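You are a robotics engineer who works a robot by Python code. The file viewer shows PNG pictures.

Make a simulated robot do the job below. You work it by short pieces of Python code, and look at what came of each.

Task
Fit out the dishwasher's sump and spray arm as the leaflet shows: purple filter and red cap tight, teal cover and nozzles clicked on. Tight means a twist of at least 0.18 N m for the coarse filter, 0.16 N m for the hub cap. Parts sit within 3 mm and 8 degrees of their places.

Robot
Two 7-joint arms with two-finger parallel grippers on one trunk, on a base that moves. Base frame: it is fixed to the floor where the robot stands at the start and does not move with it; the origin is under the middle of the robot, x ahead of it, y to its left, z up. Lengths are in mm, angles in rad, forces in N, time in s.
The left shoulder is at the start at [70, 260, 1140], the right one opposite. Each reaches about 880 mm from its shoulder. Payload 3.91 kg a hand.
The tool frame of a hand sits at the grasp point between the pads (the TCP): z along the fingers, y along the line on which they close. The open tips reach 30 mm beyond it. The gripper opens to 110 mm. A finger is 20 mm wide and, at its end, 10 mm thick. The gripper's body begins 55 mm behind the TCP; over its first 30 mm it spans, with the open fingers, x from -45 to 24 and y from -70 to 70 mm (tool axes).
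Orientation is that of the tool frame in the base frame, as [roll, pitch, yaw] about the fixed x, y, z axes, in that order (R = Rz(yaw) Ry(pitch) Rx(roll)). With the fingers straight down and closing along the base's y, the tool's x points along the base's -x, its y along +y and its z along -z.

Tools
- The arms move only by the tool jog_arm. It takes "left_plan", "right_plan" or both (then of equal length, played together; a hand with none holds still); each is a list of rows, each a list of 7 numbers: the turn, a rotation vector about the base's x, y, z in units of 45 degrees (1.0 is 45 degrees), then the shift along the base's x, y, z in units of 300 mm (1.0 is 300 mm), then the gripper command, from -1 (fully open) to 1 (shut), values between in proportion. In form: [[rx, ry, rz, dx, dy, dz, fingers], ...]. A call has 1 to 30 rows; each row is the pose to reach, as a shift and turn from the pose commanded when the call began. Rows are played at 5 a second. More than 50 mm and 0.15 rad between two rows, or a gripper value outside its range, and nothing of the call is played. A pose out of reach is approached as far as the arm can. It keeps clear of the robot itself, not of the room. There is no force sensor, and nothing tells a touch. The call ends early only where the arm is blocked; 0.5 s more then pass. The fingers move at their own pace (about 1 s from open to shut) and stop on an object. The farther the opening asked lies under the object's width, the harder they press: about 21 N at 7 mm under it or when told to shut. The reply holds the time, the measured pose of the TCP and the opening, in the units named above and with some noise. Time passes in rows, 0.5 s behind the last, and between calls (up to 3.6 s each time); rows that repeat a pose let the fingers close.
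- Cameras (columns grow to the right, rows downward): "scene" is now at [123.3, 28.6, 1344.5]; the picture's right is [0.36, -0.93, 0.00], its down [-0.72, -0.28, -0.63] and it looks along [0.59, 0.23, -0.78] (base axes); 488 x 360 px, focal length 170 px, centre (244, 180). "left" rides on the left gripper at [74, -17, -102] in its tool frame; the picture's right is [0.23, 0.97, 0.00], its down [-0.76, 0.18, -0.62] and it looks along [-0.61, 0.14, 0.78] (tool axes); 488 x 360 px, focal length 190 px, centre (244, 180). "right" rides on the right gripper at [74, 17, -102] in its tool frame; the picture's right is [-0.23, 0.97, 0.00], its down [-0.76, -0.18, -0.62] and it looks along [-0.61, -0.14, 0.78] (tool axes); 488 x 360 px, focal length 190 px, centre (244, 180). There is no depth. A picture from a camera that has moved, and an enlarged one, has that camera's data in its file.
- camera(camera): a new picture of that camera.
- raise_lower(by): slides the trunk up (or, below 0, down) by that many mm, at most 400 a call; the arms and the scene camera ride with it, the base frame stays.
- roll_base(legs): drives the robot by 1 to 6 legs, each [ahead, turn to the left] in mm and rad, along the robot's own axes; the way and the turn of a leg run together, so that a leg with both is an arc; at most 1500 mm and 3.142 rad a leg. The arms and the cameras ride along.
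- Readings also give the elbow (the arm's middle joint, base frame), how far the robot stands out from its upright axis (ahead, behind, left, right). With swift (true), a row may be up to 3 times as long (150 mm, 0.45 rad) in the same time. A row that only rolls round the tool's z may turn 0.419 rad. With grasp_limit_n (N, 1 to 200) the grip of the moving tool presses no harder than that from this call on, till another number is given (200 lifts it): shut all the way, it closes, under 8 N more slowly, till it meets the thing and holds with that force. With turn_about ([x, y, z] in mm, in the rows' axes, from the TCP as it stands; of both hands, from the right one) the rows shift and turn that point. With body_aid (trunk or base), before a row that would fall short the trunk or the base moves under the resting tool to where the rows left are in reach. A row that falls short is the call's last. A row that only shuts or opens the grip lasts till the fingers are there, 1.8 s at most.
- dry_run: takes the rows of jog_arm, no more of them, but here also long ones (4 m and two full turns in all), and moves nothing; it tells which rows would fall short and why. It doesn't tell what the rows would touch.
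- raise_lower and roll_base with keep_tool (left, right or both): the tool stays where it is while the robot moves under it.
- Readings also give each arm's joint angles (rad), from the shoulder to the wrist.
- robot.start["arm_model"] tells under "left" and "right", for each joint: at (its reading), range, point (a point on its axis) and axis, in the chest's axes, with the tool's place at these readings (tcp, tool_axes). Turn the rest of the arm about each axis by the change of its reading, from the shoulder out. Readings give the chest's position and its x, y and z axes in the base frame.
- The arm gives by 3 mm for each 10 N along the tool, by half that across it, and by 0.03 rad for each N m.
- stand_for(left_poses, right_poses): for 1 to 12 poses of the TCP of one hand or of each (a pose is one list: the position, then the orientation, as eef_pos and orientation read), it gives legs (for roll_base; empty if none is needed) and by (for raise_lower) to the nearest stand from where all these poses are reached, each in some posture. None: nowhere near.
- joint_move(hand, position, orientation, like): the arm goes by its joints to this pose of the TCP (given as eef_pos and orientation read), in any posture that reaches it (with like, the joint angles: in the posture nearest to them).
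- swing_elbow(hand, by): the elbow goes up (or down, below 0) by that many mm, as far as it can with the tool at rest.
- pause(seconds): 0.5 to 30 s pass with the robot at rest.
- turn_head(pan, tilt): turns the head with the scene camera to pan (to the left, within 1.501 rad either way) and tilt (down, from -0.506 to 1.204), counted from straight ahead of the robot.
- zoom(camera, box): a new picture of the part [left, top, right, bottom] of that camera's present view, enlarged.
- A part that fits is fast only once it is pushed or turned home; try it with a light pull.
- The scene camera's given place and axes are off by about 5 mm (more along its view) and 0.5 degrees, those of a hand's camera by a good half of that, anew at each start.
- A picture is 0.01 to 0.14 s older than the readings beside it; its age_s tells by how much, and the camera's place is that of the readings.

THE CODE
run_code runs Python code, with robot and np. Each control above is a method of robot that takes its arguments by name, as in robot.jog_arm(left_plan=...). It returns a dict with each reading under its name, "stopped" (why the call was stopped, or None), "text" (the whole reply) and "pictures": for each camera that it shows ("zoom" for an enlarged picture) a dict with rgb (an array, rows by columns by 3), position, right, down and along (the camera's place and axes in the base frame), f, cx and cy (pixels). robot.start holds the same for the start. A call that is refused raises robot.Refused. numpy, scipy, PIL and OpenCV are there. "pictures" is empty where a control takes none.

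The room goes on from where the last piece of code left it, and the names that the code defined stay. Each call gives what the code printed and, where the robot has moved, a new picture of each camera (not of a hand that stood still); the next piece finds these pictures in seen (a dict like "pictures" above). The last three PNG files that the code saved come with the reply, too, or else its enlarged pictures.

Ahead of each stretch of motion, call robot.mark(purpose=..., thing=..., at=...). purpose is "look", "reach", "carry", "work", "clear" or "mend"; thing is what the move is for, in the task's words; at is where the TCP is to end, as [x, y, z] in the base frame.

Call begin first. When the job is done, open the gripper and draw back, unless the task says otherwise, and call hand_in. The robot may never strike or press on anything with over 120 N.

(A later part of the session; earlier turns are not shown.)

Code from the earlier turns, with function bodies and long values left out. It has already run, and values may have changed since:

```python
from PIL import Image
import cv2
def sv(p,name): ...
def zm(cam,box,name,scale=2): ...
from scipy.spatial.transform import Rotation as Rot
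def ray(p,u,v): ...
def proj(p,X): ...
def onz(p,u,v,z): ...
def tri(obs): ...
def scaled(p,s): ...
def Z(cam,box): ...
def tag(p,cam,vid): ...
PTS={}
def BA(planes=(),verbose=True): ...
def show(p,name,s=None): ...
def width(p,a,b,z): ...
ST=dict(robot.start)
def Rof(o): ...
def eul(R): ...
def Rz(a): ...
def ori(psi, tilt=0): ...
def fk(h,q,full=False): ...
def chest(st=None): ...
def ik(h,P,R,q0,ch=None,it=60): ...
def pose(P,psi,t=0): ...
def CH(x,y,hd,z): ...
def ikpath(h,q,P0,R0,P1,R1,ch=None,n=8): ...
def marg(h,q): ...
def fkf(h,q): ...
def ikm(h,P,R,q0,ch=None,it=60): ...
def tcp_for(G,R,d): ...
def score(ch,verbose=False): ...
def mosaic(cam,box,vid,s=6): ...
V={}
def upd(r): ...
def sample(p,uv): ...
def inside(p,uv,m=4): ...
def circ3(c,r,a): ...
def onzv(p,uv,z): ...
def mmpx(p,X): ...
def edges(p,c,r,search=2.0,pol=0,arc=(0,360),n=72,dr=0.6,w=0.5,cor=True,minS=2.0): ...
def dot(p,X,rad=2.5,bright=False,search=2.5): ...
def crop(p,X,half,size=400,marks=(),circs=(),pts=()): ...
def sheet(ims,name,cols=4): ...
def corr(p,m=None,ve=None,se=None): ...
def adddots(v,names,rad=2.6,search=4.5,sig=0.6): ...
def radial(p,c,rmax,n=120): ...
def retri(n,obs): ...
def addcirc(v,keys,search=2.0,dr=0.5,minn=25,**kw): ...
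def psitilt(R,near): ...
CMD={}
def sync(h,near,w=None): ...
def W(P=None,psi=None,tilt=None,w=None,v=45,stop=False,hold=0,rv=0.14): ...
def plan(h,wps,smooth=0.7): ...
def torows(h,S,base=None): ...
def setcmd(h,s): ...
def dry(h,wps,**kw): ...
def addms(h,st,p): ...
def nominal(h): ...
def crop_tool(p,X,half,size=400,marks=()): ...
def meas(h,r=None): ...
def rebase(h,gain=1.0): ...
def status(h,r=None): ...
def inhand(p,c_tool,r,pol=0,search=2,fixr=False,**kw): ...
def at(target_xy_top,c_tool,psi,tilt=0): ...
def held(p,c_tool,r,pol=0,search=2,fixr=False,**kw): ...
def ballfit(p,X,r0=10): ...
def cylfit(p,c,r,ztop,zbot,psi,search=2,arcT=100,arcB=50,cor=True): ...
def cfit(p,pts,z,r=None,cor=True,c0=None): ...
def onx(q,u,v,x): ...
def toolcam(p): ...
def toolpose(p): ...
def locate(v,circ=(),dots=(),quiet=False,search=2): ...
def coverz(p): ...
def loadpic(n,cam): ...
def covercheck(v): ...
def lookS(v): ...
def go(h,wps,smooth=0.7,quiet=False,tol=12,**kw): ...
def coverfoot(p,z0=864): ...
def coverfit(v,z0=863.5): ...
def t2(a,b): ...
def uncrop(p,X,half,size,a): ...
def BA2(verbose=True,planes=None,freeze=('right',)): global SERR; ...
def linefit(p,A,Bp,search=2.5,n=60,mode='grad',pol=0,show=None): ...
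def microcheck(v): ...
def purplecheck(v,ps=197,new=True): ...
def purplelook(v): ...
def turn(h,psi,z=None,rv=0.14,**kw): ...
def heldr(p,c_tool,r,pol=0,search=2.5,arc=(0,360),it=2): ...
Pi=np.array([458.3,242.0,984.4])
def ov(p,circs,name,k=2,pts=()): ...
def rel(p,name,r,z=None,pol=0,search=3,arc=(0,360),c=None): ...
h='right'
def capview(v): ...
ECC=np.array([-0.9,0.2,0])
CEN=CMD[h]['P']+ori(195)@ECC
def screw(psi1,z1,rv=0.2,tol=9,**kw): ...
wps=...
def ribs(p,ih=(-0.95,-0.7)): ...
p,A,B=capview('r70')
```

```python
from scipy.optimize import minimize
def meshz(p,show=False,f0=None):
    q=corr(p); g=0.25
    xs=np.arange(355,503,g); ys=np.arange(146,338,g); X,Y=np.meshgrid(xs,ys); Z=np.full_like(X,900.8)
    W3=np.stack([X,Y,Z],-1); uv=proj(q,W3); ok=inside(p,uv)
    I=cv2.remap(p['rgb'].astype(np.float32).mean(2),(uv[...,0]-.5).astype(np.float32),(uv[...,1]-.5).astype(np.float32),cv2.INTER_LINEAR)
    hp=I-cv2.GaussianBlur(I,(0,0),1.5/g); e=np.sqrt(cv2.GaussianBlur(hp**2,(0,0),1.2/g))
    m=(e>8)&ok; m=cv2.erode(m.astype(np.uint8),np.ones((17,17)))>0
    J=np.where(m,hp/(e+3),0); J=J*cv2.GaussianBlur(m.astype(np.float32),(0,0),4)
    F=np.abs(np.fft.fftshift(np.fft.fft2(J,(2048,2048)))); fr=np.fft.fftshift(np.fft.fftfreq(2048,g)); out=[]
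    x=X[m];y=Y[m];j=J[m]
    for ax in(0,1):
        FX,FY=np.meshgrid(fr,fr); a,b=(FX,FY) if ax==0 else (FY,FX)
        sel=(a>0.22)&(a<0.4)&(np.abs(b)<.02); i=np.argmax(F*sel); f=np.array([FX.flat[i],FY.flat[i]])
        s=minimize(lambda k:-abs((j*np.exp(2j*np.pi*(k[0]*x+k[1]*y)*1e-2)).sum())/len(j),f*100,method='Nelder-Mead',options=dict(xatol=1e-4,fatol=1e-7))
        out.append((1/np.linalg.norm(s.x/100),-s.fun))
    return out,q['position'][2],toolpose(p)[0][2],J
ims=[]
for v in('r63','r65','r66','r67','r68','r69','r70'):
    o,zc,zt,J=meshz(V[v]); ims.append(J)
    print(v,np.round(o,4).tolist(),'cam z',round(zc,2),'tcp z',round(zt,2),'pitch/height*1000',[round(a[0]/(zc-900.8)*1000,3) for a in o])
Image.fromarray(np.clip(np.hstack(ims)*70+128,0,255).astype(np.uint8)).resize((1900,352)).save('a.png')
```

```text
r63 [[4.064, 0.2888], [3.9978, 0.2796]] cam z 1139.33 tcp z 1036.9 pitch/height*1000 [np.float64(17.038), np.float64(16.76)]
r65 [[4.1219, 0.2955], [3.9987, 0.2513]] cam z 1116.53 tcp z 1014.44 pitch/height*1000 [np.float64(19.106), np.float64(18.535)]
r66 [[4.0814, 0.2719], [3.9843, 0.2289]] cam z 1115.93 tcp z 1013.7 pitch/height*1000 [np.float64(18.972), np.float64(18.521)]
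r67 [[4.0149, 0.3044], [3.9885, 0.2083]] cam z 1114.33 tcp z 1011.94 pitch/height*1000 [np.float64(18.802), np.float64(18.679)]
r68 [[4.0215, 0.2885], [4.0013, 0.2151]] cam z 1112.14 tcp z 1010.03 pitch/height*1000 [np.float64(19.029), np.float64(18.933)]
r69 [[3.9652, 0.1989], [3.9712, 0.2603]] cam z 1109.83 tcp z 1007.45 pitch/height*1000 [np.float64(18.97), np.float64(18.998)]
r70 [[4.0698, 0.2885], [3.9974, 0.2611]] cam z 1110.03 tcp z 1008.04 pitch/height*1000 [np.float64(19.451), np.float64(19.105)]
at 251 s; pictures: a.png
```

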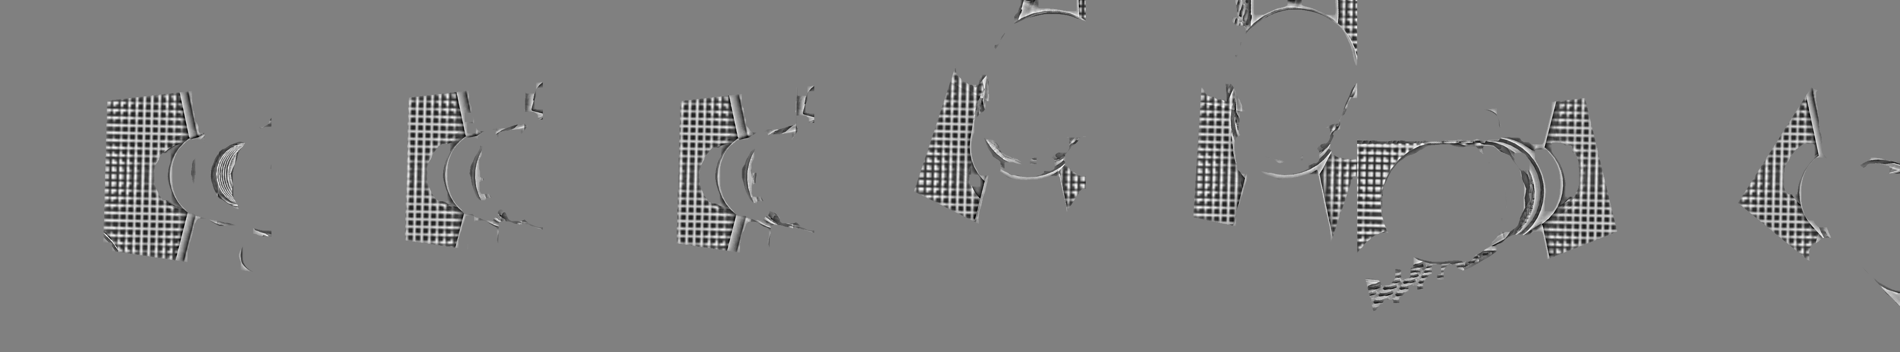

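```python
PEGD=[-175,-135,-95,-55,55,95,135,175]; PEGC=['o','b','g','b','b','g','b','o']; HEAD=91.0; PEGZ=968.5
def pegpos(d,head=None,c=None):
    head=HEAD if head is None else head; c=Pi if c is None else c
    return np.array([c[0]+d*np.cos(np.radians(head)),c[1]+d*np.sin(np.radians(head)),PEGZ])
def pegtop(p,X,search=2.5,r=2.8):
    q=corr(p); uv=proj(q,X)
    if not inside(p,uv,6/mmpx(q,X)): return None
    e=edges(p,X,r,search=search,dr=.15,w=.25,n=36,minS=1.)
    if len(e)<20: return None
    x,err,n=cfit(p,e,X[2],r=r,c0=X); x,err,n=cfit(p,e,X[2],c0=x)
    return x,err,e
V['r71']=mosaic('right',[20,10,350,205],'r71'); ims=[]
for v in('r64','r71'):
    p=V[v]; print(v,toolpose(p)[0])
    for d in PEGD:
        o=pegtop(p,pegpos(d))
        if o: print(d,o[0],o[1],len(o[2])); ims.append(crop(p,pegpos(d),9,240,pts=o[2]))
sheet(ims,'a.png',6)
```

```text
r64 [ 456.18  244.58 1036.9 ]
-175 [461.01  68.18   3.  ] 0.021 25
-135 [460.29 107.82   2.97] 0.047 26
-95 [459.61 147.57   2.94] 0.053 25
-55 [458.9  187.39   2.94] 0.045 22
55 [456.6  297.12   2.99] 0.062 22
95 [455.81 336.79   2.99] 0.046 20
135 [455.   376.53   2.97] 0.046 24
175 [454.1  416.48   2.94] 0.06 21
r71 [ 458.14  242.19 1008.04]
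-135 [461.45 107.53   3.02] 0.032 29
-95 [460.61 147.14   2.98] 0.064 23
-55 [460.23 187.56   3.  ] 0.038 26
at 251 s; pictures: a.png
```

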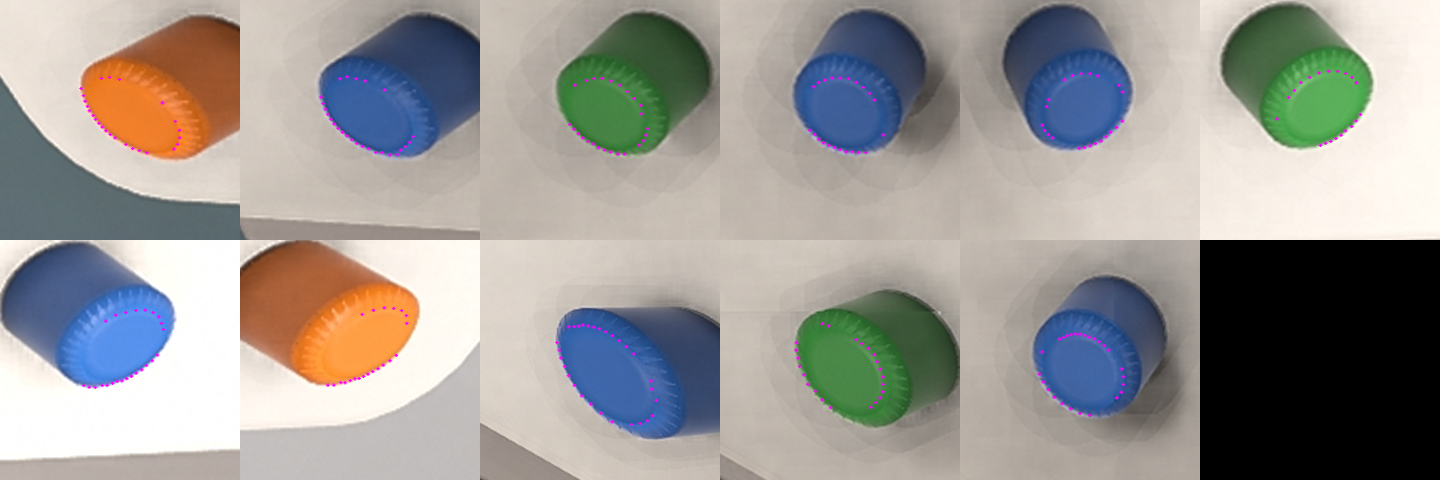

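```python
def rewind(z,psi=196,w=48):
    P1=at([CEN[0],CEN[1],z],ECC,psi)
    go(h,[W(P1,w=w,v=4,hold=1)],quiet=True,tol=9)
    go(h,[W(psi=psi,rv=0.36)],smooth=0.7)
rewind(1007.0)
p,A,B=capview('r72'); ov(p,[],'a.png',k=1,pts=np.vstack([A,B])); print(toolpose(p)[0],ribs(p))
def pegz(v,box=[20,100,470,160]):
    V[v]=mosaic('right',box,v); p=V[v]; D=[];X=[]
    for d in PEGD:
        o=pegtop(p,pegpos(d))
        if o: D.append(d);X.append(o[0][:2])
    D=np.array(D);X=np.array(X); k=np.polyfit(D,X,1); s=np.linalg.norm(k[0]); q=corr(p); P,R=toolpose(p)
    dz=(q['position'][2]-PEGZ)*(1/s-1); c=q['position'][:2]+(k[1]-q['position'][:2])/s
    print('n',len(D),'heading',round(np.degrees(np.arctan2(k[0][1],k[0][0])),2),'centre',c,'TCP over peg tops',round(P[2]-PEGZ+dz,2)); return dz
pegz('r73')
```

```text
right t=255.8 cmd [ 456.75  242.11 1007.  ] 196.0 0.0 | cam-cmd [0.77 1.02 0.46] mrad [-2. -1. -4.] | eef-cmd [-0.75 -0.61  0.6 ] w 47.8 q [ 1.85 -0.11 -2.23  2.01 -0.84 -0.02 -2.85] chest z 1346.7
held [-2.22 -1.09 16.1 ] r 19.35 err 0.09 58 world [459.97 242.66 991.37]
washer (array([457.41, 243.16,  19.5 ]), 0.062, 40) foot (array([459.08, 242.59,  18.  ]), 0.015, 40)
[ 457.52  243.13 1007.46] (-7.59, 0.36)
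n 6 heading 90.88 centre [459.28 242.86] TCP over peg tops 39.42
at 256 s; pictures: scene, right, a.png
```

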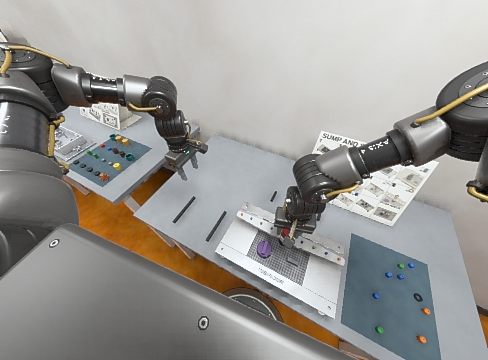

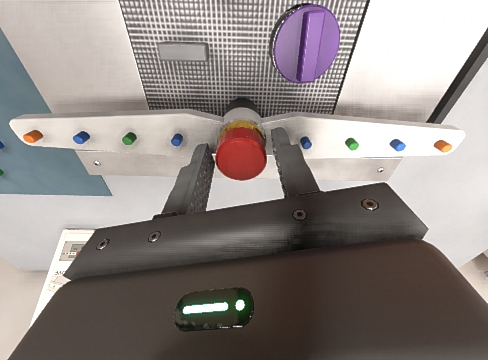

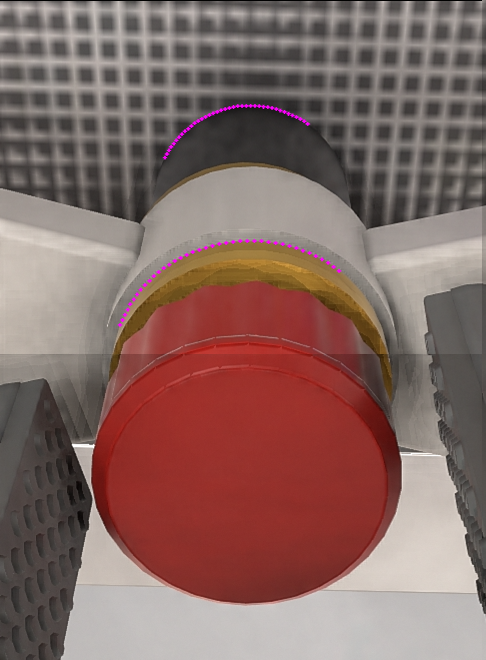

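```python
P0=CMD[h]['P']+[1.3,0.2,0]
go(h,[W(P0,v=2,w=44),W(w=0,hold=1)],smooth=0)
V['r74']=mosaic('right',[200,80,281,190],'r74'); p=V['r74']
ih=held(p,[-1.3,-.8,16.1],19.05,search=1.5,dr=.1,w=.3); print(ribs(p,ih))
ECC=np.array([ih[0],0.2,0]); CEN=CMD[h]['P']+ori(196)@ECC; print(CEN)
screw(90,1005.3,rv=0.14)
p,A,B=capview('r75'); print(ribs(p,ih))
sheet([V['r74']['rgb'],p['rgb']],'a.png',2)
```

```text
right t=256.6 cmd [ 458.05  242.31 1007.  ] 196.0 0.0 | cam-cmd [ 0.11 -0.71  0.84] mrad [-4. -3. -5.] | eef-cmd [-0.55 -1.21  0.8 ] w 36.5 q [ 1.85 -0.1  -2.23  2.   -0.84 -0.01 -2.85] chest z 1346.7
held [-1.33 -0.78 16.1 ] r 19.11 err 0.04 47 world [459.71 241.16 991.74]
(0.41, 0.06)
[ 459.28  242.87 1007.  ]
right t=260.2 cmd [ 459.08  244.21 1005.3 ] 90.0 0.0 | cam-cmd [-0.39 -2.65  1.36] mrad [-5.  1. -5.] | eef-cmd [-0.58 -2.41  1.9 ] w 36.5 q [ 1.74 -0.04 -2.09  1.98 -1.03 -0.04 -1.04] chest z 1348.4
held [-1.34 -0.75 16.1 ] r 19.12 err 0.04 60 world [457.91 240.15 990.57]
washer (array([458.22, 241.2 ,  19.5 ]), 0.087, 35) foot None
(1.77, 0.08)
at 260 s; pictures: scene, right, a.png
```

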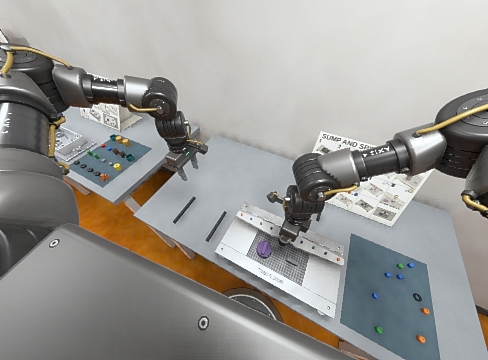

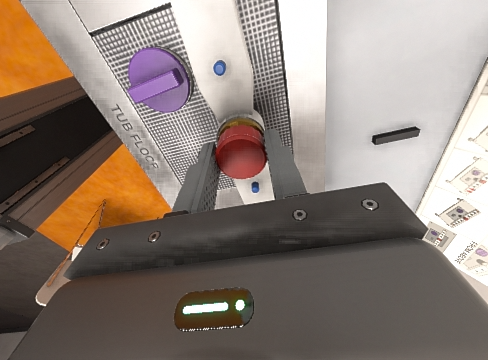

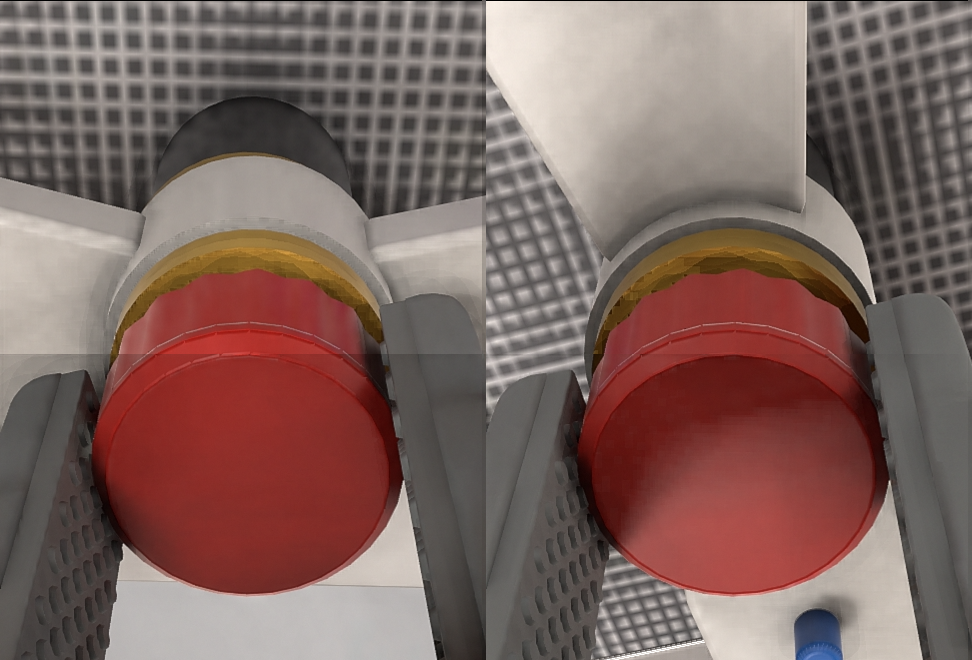

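```python
CEN[:2]=[458.5,241.9]
screw(-5,1004.2,rv=0.14)
p,A,B=capview('r76'); print(ribs(p,ih)); pegz('r77',[30,40,488,200])
sheet([V['r75']['rgb'],p['rgb']],'a.png',2)
```

```text
right t=263.3 cmd [ 459.84  241.98 1004.2 ] -5.0 0.0 | cam-cmd [-0.15 -1.14  2.24] mrad [ 2.  3. -3.] | eef-cmd [-1.14 -0.18  2.3 ] w 36.5 q [ 1.65  0.01 -1.97  1.97 -1.17 -0.07  0.58] chest z 1347.5
held [-1.37 -0.72 16.1 ] r 19.13 err 0.04 65 world [458.34 241.7  990.34]
washer (array([459.1 , 241.67,  19.5 ]), 0.026, 40) foot (array([458.54, 241.21,  18.  ]), 0.034, 31)
(2.51, 0.06)
n 5 heading 91.03 centre [458.59 242.02] TCP over peg tops 38.34
at 263 s; pictures: scene, right, a.png
```

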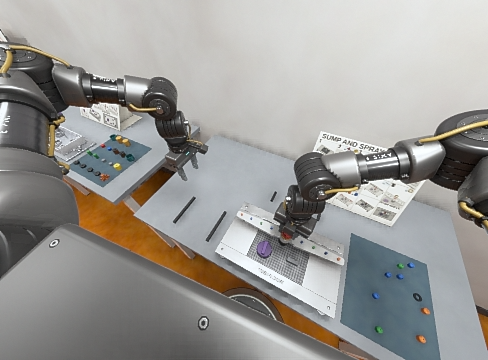

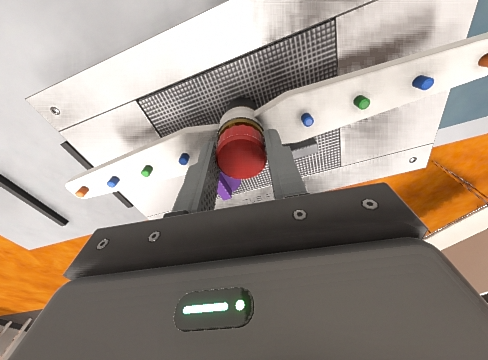

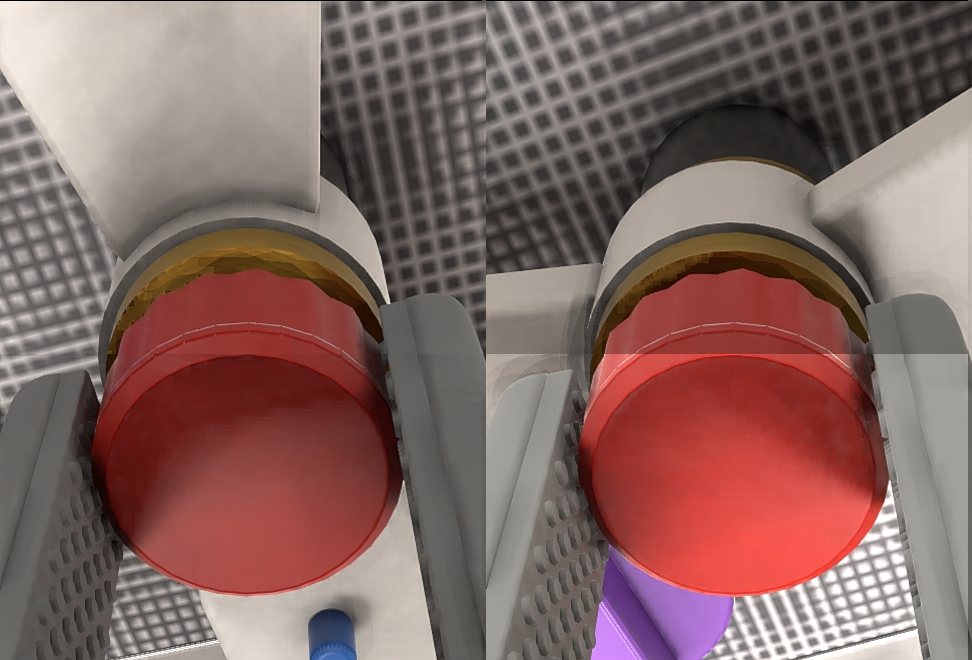

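```python
screw(-134,1003.6,rv=0.14)
p,A,B=capview('r78'); print(ribs(p,ih)); pegz('r79',[20,10,350,205])
sheet([V['r76']['rgb'],p['rgb']],'a.png',2)
zm('scene',[265,215,305,245],'b.png',2)
```

```text
right t=267.4 cmd [ 457.72  240.8  1003.6 ] -134.0 0.0 | cam-cmd [-0.32  1.07  2.33] mrad [ 4. -5. -4.] | eef-cmd [-1.42  0.3   1.2 ] w 36.5 q [ 1.61  0.02 -1.92  1.98 -1.23 -0.1   2.83] chest z 1347.5
held [-1.42 -0.74 16.1 ] r 19.12 err 0.04 62 world [459.   242.43 989.84]
washer (array([458.44, 242.41,  19.5 ]), 0.027, 40) foot (array([457.89, 241.96,  18.  ]), 0.031, 36)
(5.45, 0.1)
n 4 heading 91.24 centre [458.42 242.24] TCP over peg tops 37.47
at 267 s; pictures: scene, right, a.png, b.png
```

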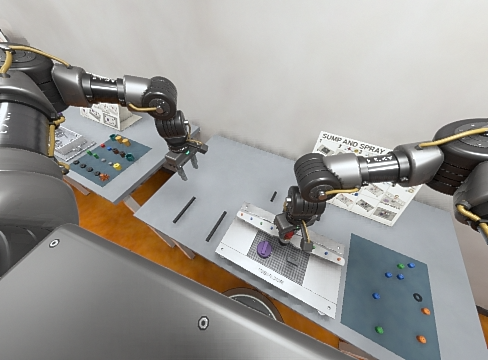

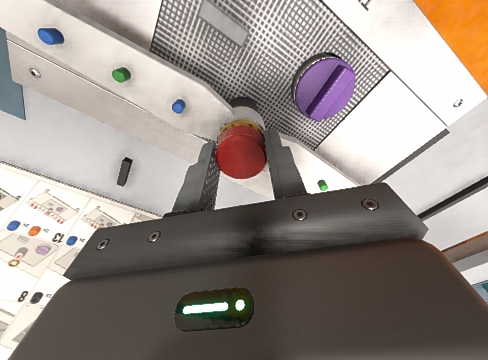

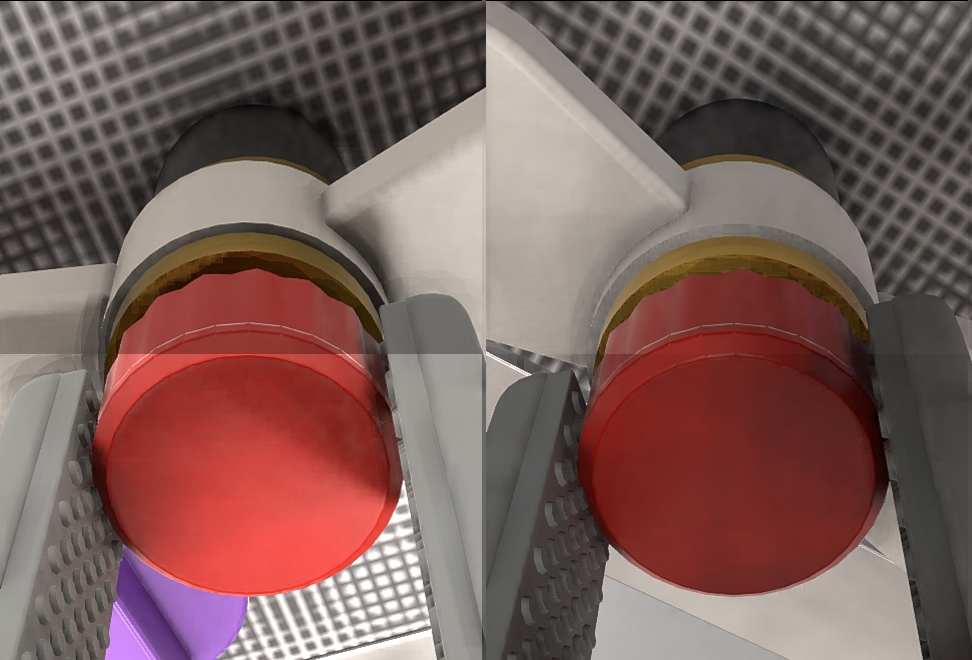

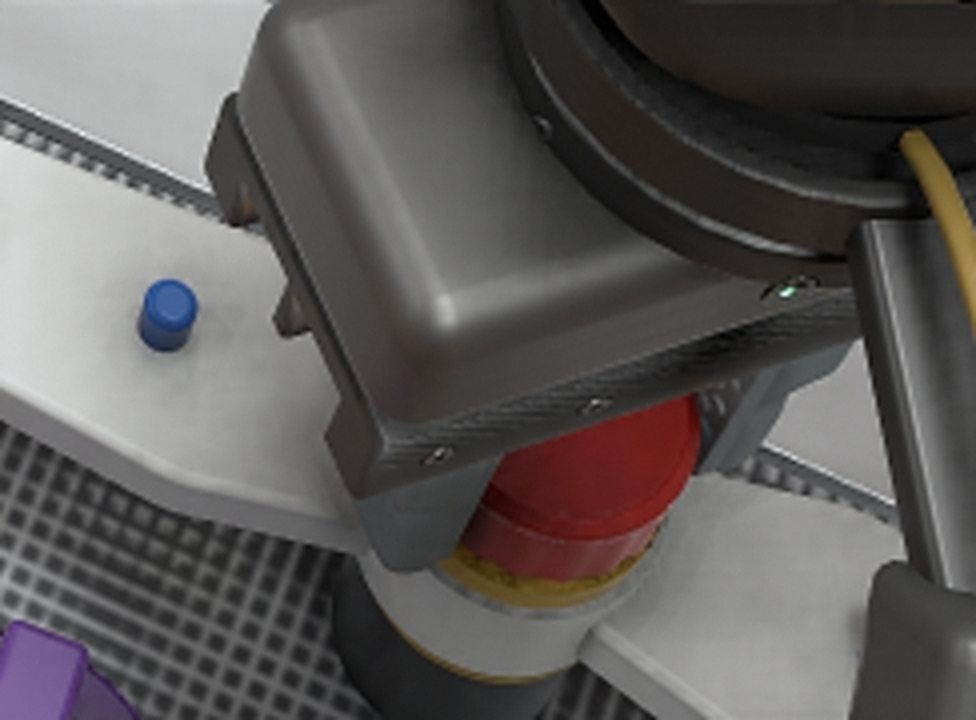

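```python
ECC=np.array([-1.0,0.2,0]); CEN[:2]=[458.7,242.3]
rewind(1005.3)
go(h,[W(w=0,hold=1)],smooth=0)
V['r80']=mosaic('right',[200,80,281,190],'r80'); p=V['r80']
ih=held(p,[-1.3,-.8,16.1],19.05,search=1.5,dr=.1,w=.3); pegz('r81')
ECC=np.array([ih[0],0.2,0]); CEN[:2]=[458.4,241.9]
screw(-5,1002.8,rv=0.14)
p,A,B=capview('r82'); pegz('r83',[30,40,488,200])
sheet([V['r80']['rgb'],p['rgb']],'a.png',2)
```

```text
right t=272.2 cmd [ 457.79  241.83 1005.3 ] 196.0 0.0 | cam-cmd [ 1.   -1.3  -0.09] mrad [ 2. -3. -1.] | eef-cmd [ 0.51 -0.73  0.2 ] w 47.7 q [ 1.85 -0.11 -2.25  2.   -0.82 -0.02 -2.86] chest z 1347.5
right t=272.9 cmd [ 457.79  241.83 1005.3 ] 196.0 0.0 | cam-cmd [0.48 0.98 2.01] mrad [ 3. -2. -4.] | eef-cmd [-0.29  1.07  1.7 ] w 37.1 q [ 1.85 -0.11 -2.24  2.   -0.82 -0.02 -2.85] chest z 1347.5
held [-0.47 -0.61 16.1 ] r 18.97 err 0.05 48 world [458.91 242.4  991.21]
n 7 heading 91.27 centre [458.41 242.89] TCP over peg tops 38.33
right t=278.7 cmd [ 458.88  242.06 1002.8 ] -5.0 0.0 | cam-cmd [-0.84  0.45  1.76] mrad [-3. -1. -6.] | eef-cmd [-0.78 -0.76  2.2 ] w 37.1 q [ 1.66  0.   -1.98  1.98 -1.16 -0.07  0.59] chest z 1345.7
held [-0.45 -0.63 16.1 ] r 18.99 err 0.04 66 world [457.67 243.13 988.45]
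washer (array([458.27, 243.12,  19.5 ]), 0.028, 40) foot (array([457.65, 242.63,  18.  ]), 0.033, 35)
n 5 heading 91.23 centre [457.92 243.  ] TCP over peg tops 36.91
at 279 s; pictures: scene, right, a.png
```

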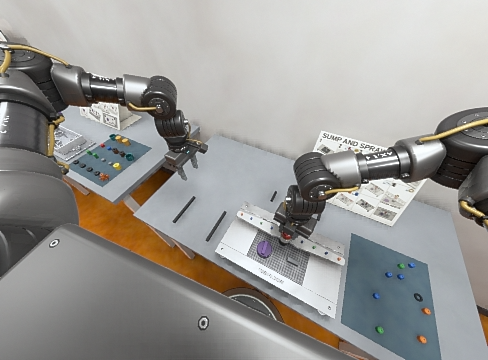

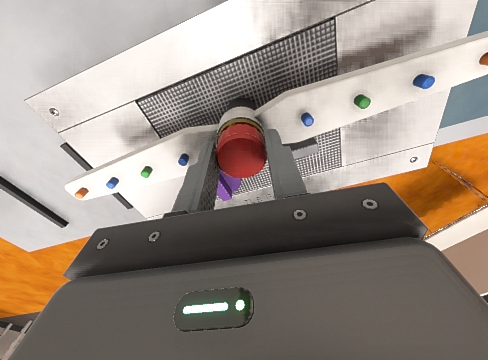

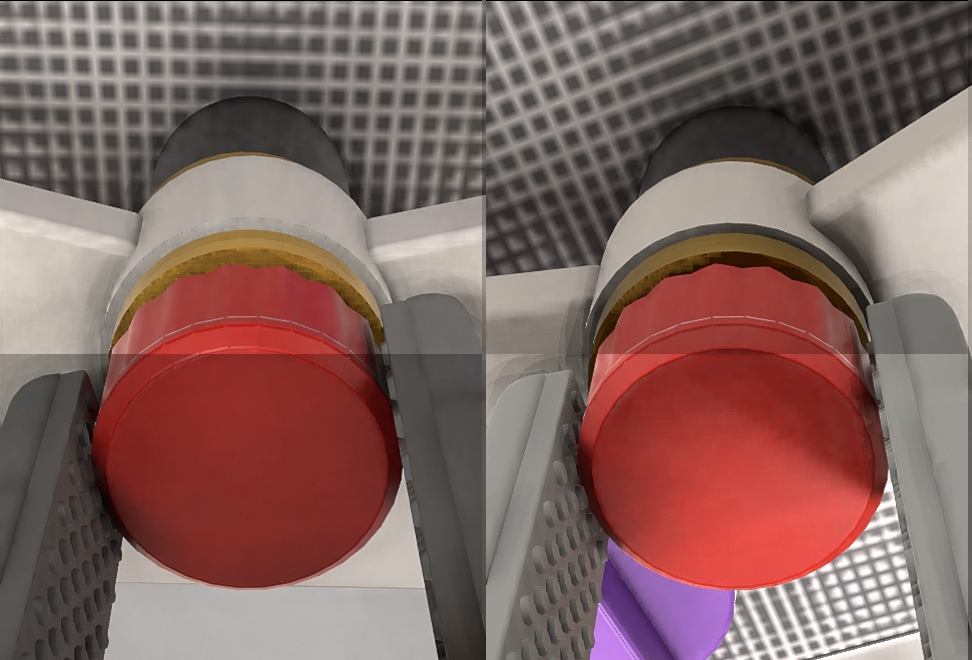

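```python
screw(-134,1002.0,rv=0.14)
p,A,B=capview('r84'); pegz('r85',[20,10,350,205])
sheet([V['r82']['rgb'],p['rgb']],'a.png',2)
```

```text
right t=282.8 cmd [ 458.22  241.42 1002.  ] -134.0 0.0 | cam-cmd [0.81 0.83 3.05] mrad [ 5.  0. -8.] | eef-cmd [-0.62 -0.12  1.7 ] w 36.7 q [ 1.63  0.02 -1.95  1.98 -1.2  -0.1   2.83] chest z 1347.1
held [-0.5  -0.63 16.1 ] r 18.99 err 0.03 59 world [459.83 242.26 988.95]
washer (array([459.73, 242.51,  19.5 ]), 0.019, 40) foot (array([459.05, 242.08,  18.  ]), 0.021, 36)
n 3 heading 90.96 centre [459.41 242.5 ] TCP over peg tops 36.57
at 283 s; pictures: scene, right, a.png
```

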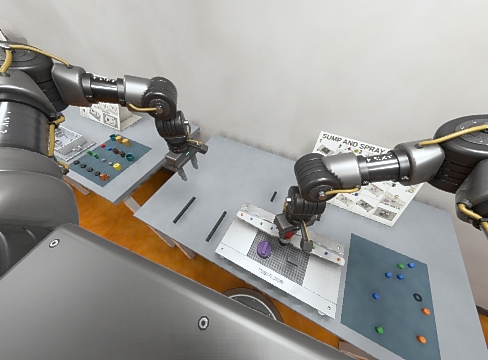

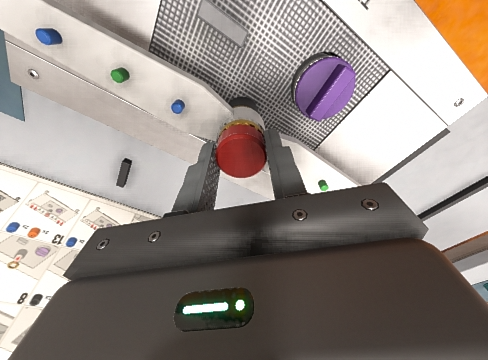

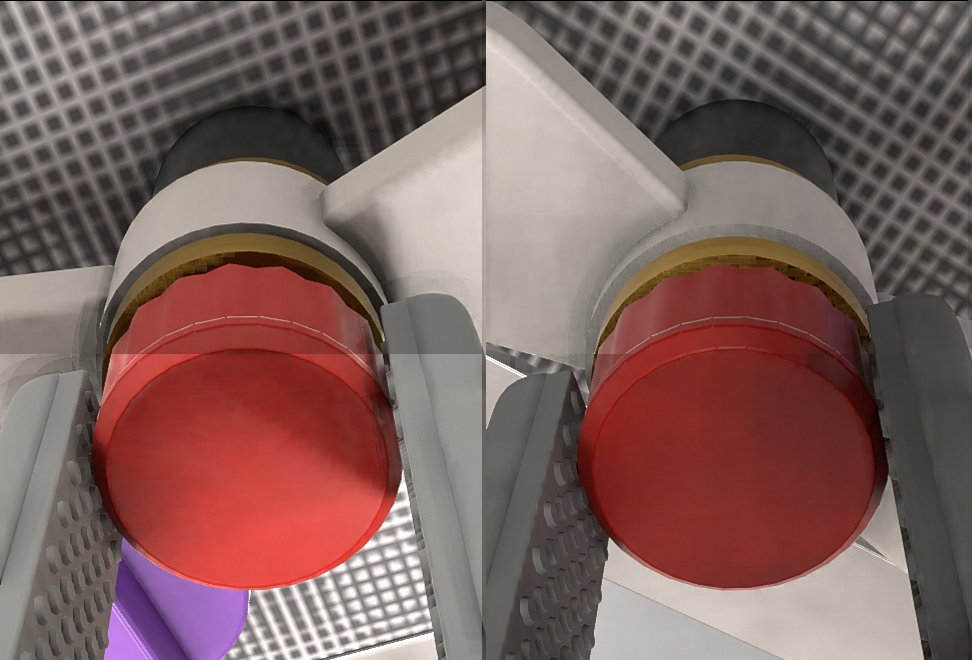

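```python
def ribs(p,ih=(-0.5,-0.63)):
    P,R=toolpose(p); q=corr(p); c=P+R@np.array([ih[0],ih[1],32.2]); ps=np.degrees(np.arctan2(R[1,0],R[0,0]))
    a=np.radians(np.linspace(-40,50,181)); t=np.linspace(17.6,20.6,121)
    X=np.stack([c[0]+np.outer(np.cos(a+np.radians(ps)),t),c[1]+np.outer(np.sin(a+np.radians(ps)),t),np.full((len(a),len(t)),c[2])],-1)
    I=sample(p,proj(q,X)); f=I[...,0]-1.55*I[...,1]+0.6*I[...,2]; f=f/np.median(f[:,:15],axis=1,keepdims=True)
    r=t[0]+(np.clip((f-.3)/.4,0,1)).sum(1)*(t[1]-t[0])
    r=r-np.polyval(np.polyfit(a,r,2),a); z=(r*np.exp(1j*16*a)).mean()
    return round(float(np.degrees(np.angle(z))/16),1),round(float(abs(z)),2)
for v in('r65','r66','r67','r68','r69','r70','r74','r75','r76','r78','r80','r82','r84'): print(v,ribs(V[v]),end=' ')
print()
ECC=np.array([-0.7,0.2,0]); CEN[:2]=[458.5,242.1]
rewind(1002.9)
go(h,[W(w=0,hold=1)],smooth=0)
V['r86']=mosaic('right',[200,80,281,190],'r86'); p=V['r86']
ih=held(p,[-0.8,-.7,16.1],19.05,search=1.5,dr=.1,w=.3); pegz('r87'); print(ribs(p,ih))
ECC=np.array([ih[0],0.2,0]); CEN[:2]=[458.3,241.9]
screw(100,1001.5,rv=0.14)
p,A,B=capview('r88'); print(ribs(p,ih))
sheet([V['r86']['rgb'],p['rgb']],'a.png',2)
```

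```text
r65 (-9.9, 0.07) r66 (-9.9, 0.07) r67 (-9.3, 0.08) r68 (-8.7, 0.08) r69 (-8.2, 0.08) r70 (-7.8, 0.08) r74 (3.1, 0.1) r75 (3.4, 0.1) r76 (3.5, 0.1) r78 (3.7, 0.1) r80 (-8.2, 0.06) r82 (-8.5, 0.06) r84 (-8.6, 0.06) 
right t=287.7 cmd [ 457.88  241.71 1002.9 ] 196.0 0.0 | cam-cmd [ 0.88 -0.55  1.16] mrad [ 1. -3. -6.] | eef-cmd [ 0.92 -0.31  1.1 ] w 47.8 q [ 1.83 -0.1  -2.22  2.   -0.85 -0.02 -2.85] chest z 1343.9
right t=288.7 cmd [ 457.88  241.71 1002.9 ] 196.0 0.0 | cam-cmd [-0.26  0.34  1.63] mrad [ 2. -2. -5.] | eef-cmd [ 0.22 -0.01  1.  ] w 37.2 q [ 1.83 -0.1  -2.22  2.   -0.85 -0.02 -2.86] chest z 1343.9
held [-1.35 -0.77 16.1 ] r 19.14 err 0.03 52 world [459.16 241.7  988.43]
n 6 heading 91.2 centre [458.26 242.06] TCP over peg tops 35.53
(2.2, 0.06)
right t=291.9 cmd [ 457.87  243.19 1001.5 ] 100.0 0.0 | cam-cmd [-0.12 -0.7   1.8 ] mrad [-4. -1. -6.] | eef-cmd [ 0.53 -0.59  2.4 ] w 37.2 q [ 1.73 -0.04 -2.09  1.98 -1.03 -0.05 -1.22] chest z 1346.1
held [-1.33 -0.79 16.1 ] r 19.14 err 0.04 59 world [457.21 240.97 987.21]
washer (array([457.34, 242.05,  19.5 ]), 0.025, 40) foot None
(1.8, 0.06)
at 292 s; pictures: scene, right, a.png
```

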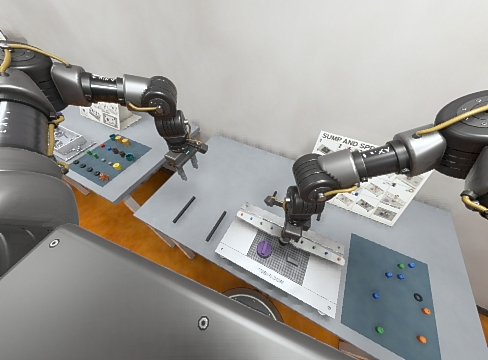

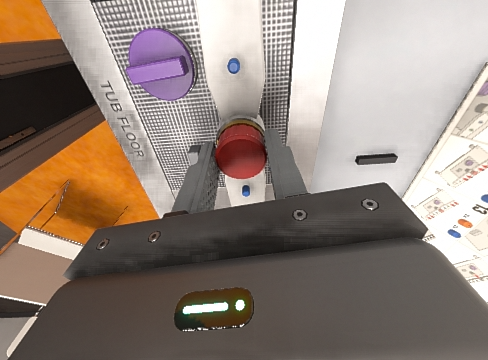

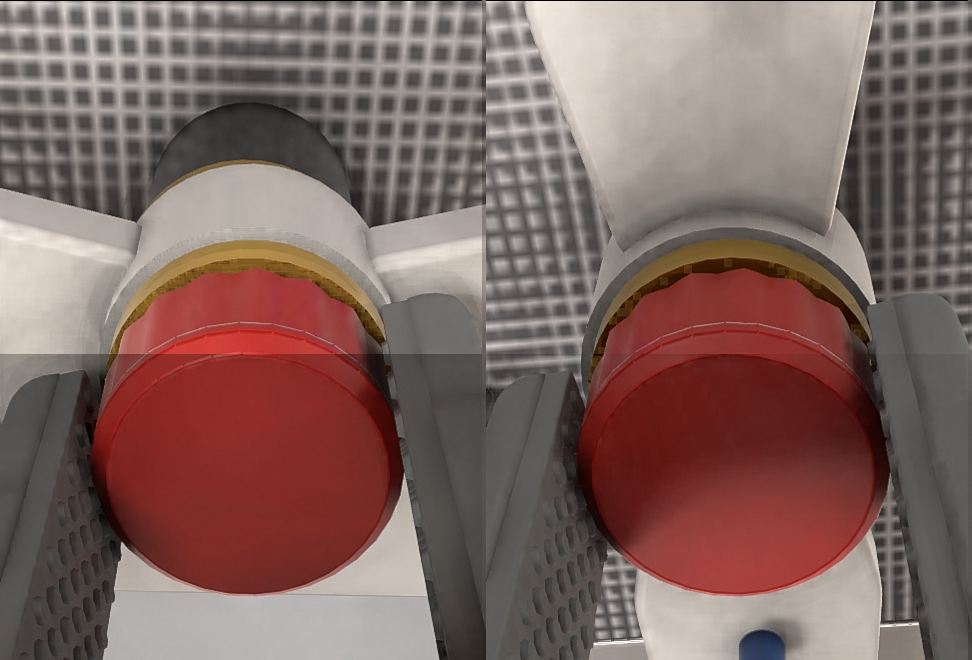

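```python
r0=ribs(V['r88'],ih)[0]; ims=[]; k=89
for ps,z in((45,1001.2),(-10,1000.9),(-65,1000.6),(-120,1000.3)):
    screw(ps,z,rv=0.14)
    p,A,B=capview('r%d'%k); k+=1; rb=ribs(p,ih); print(rb); ims.append(p['rgb'])
    P,R=toolpose(p); yaw=Rot.from_matrix(R@CMD[h]['R'].T).as_rotvec()[2]*1000
    if abs((rb[0]-r0+11.25)%22.5-11.25)>1.5 or yaw>1 or abs(ST['right_gripper_width']-37.2)>0.7: print('change',yaw); break
sheet(ims,'a.png',len(ims))
zm('scene',[235,195,355,285],'b.png',2)
```

```text
right t=294.1 cmd [ 459.11  242.99 1001.2 ] 45.0 0.0 | cam-cmd [-1.02 -0.71  1.34] mrad [-3.  2.  3.] | eef-cmd [-0.31 -0.49  2.4 ] w 37.2 q [ 1.68 -0.01 -2.01  1.97 -1.12 -0.06 -0.29] chest z 1344.9
held [-1.36 -0.78 16.1 ] r 19.16 err 0.03 67 world [456.55 241.82 986.44]
washer (array([457.48, 242.61,  19.5 ]), 0.036, 40) foot (array([456.89, 242.24,  18.  ]), 0.052, 27)
(2.5, 0.06)
change 3.2932631793651956
at 294 s; pictures: scene, right, a.png, b.png
```

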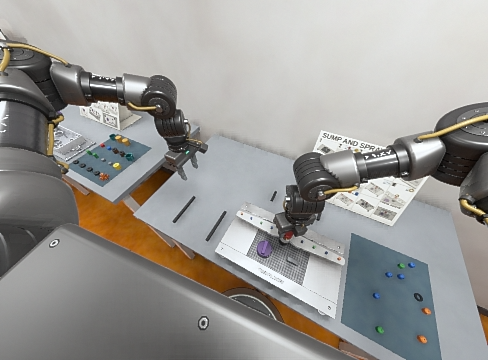

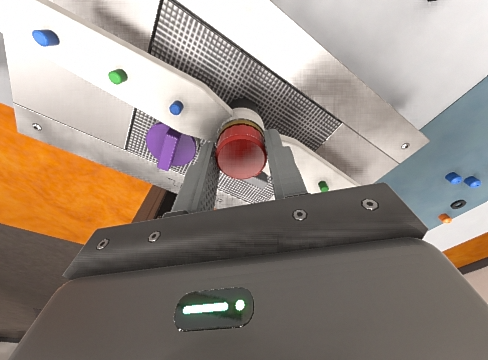

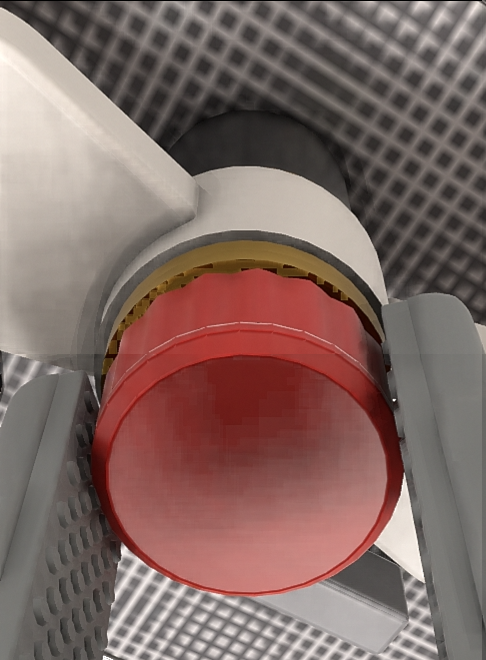

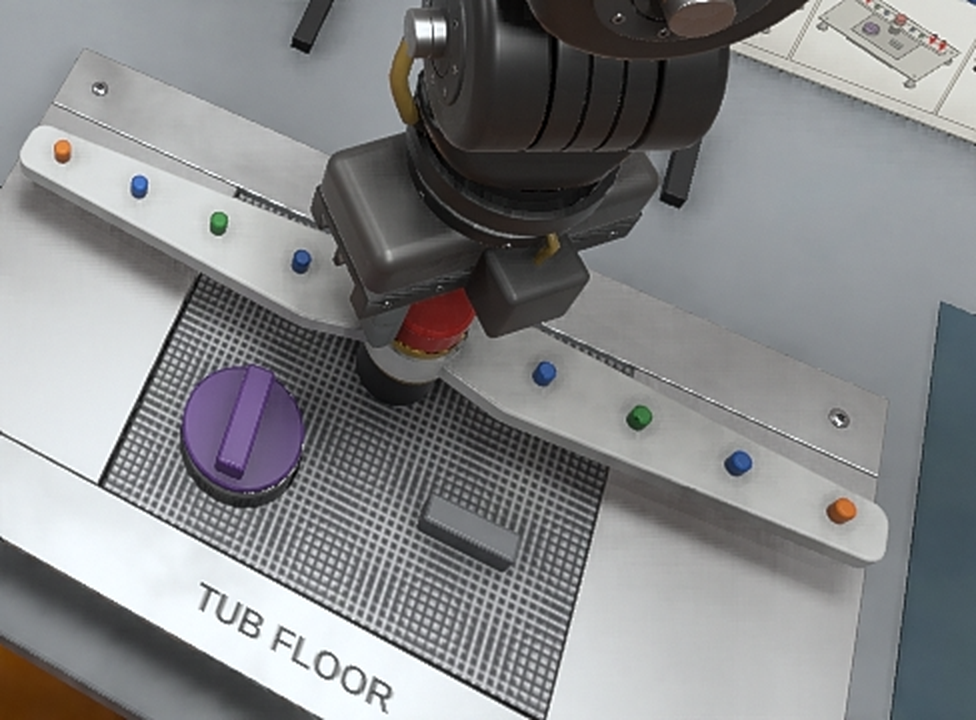

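```python
print(ST['right_orientation'],np.radians(45+180)-2*np.pi)
screw(34,1001.2,rv=0.06)
p,A,B=capview('r90'); print(ribs(p,ih)); print(ST['right_orientation'],np.radians(34))
sheet([V['r89']['rgb'],p['rgb']],'a.png',2)
```

```text
[3.139, 0.005, 0.788] -2.356194490192345
right t=295.3 cmd [ 459.3   242.82 1001.2 ] 34.0 0.0 | cam-cmd [-0.64 -0.1   2.18] mrad [-3.  5.  7.] | eef-cmd [ 0.8  -0.42  1.2 ] w 37.3 q [ 1.68 -0.01 -2.01  1.98 -1.13 -0.06 -0.11] chest z 1341.3
held [-1.93 -0.77 16.11] r 19.17 err 0.04 69 world [456.56 242.21 987.28]
washer (array([460.72, 244.17,  19.5 ]), 0.068, 35) foot (array([456.67, 242.35,  18.  ]), 0.043, 30)
(4.6, 0.08)
[-3.141, 0.006, 0.601] 0.5934119456780721
at 295 s; pictures: scene, right, a.png
```

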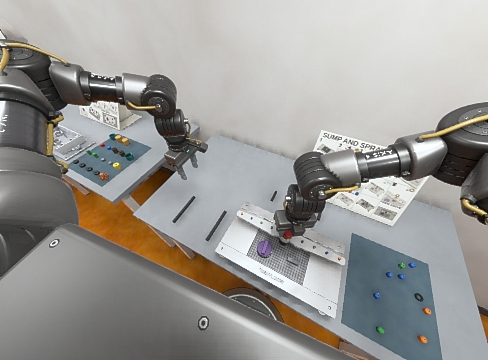

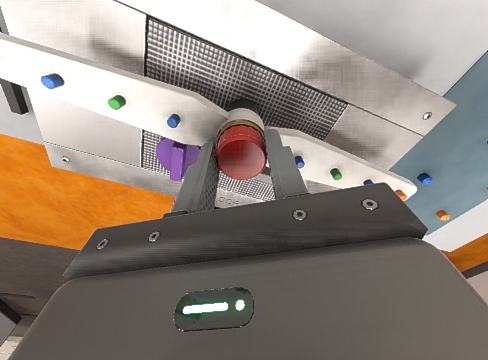

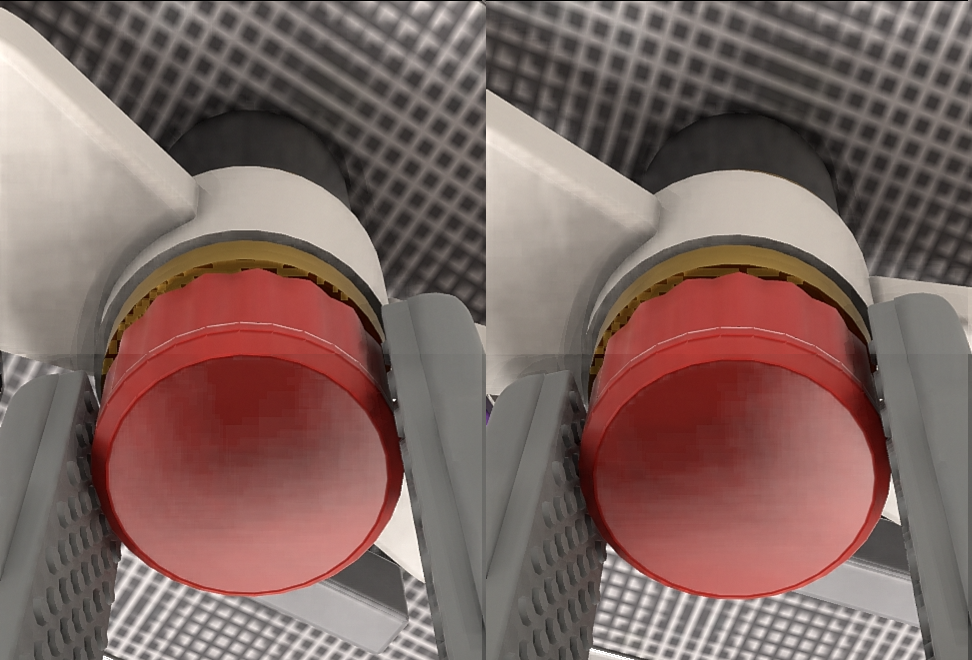

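```python
V['r91']=mosaic('right',[20,10,460,215],'r91'); p=V['r91']
best=None
for hd in np.arange(78,93,1.0):
    n=0
    for d in (55,95,135,-55,-95):
        uv=proj(corr(p),pegpos(d,hd)); c=sample(p,uv[None])[0]; n+= c.max()-c.min()
    if best is None or n>best[0]: best=(n,hd)
HEAD=best[1]; print(best); pegz('r92',[20,10,460,215])
for a,b in(('c1','c4'),('c1','c2')):
    A_=PTS[a];B_=PTS[b]; print(a,b,linefit(p,A_+(B_-A_)*.05,A_+(B_-A_)*.95))
Image.fromarray(p['rgb']).resize((1760,820)).save('a.png')
zm('scene',[235,195,355,285],'b.png',2)
for i in range(4):
    r=robot.camera(camera='right'); print(r.get('right_orientation'), end=' ')
```

```text
(np.float32(475.6654), np.float64(92.0))
n 5 heading 91.58 centre [457.4  242.69] TCP over peg tops 35.12
c1 c4 (array([507.57, 333.88, 900.67]), array([510.6 , 152.3 , 900.67]), -89.04, 0.02, 60)
c1 c2 (array([498.5 , 344.63, 900.67]), array([354.3 , 342.01, 900.65]), -178.96, 0.08, 60)
None None None None
at 295 s; pictures: a.png, b.png
```

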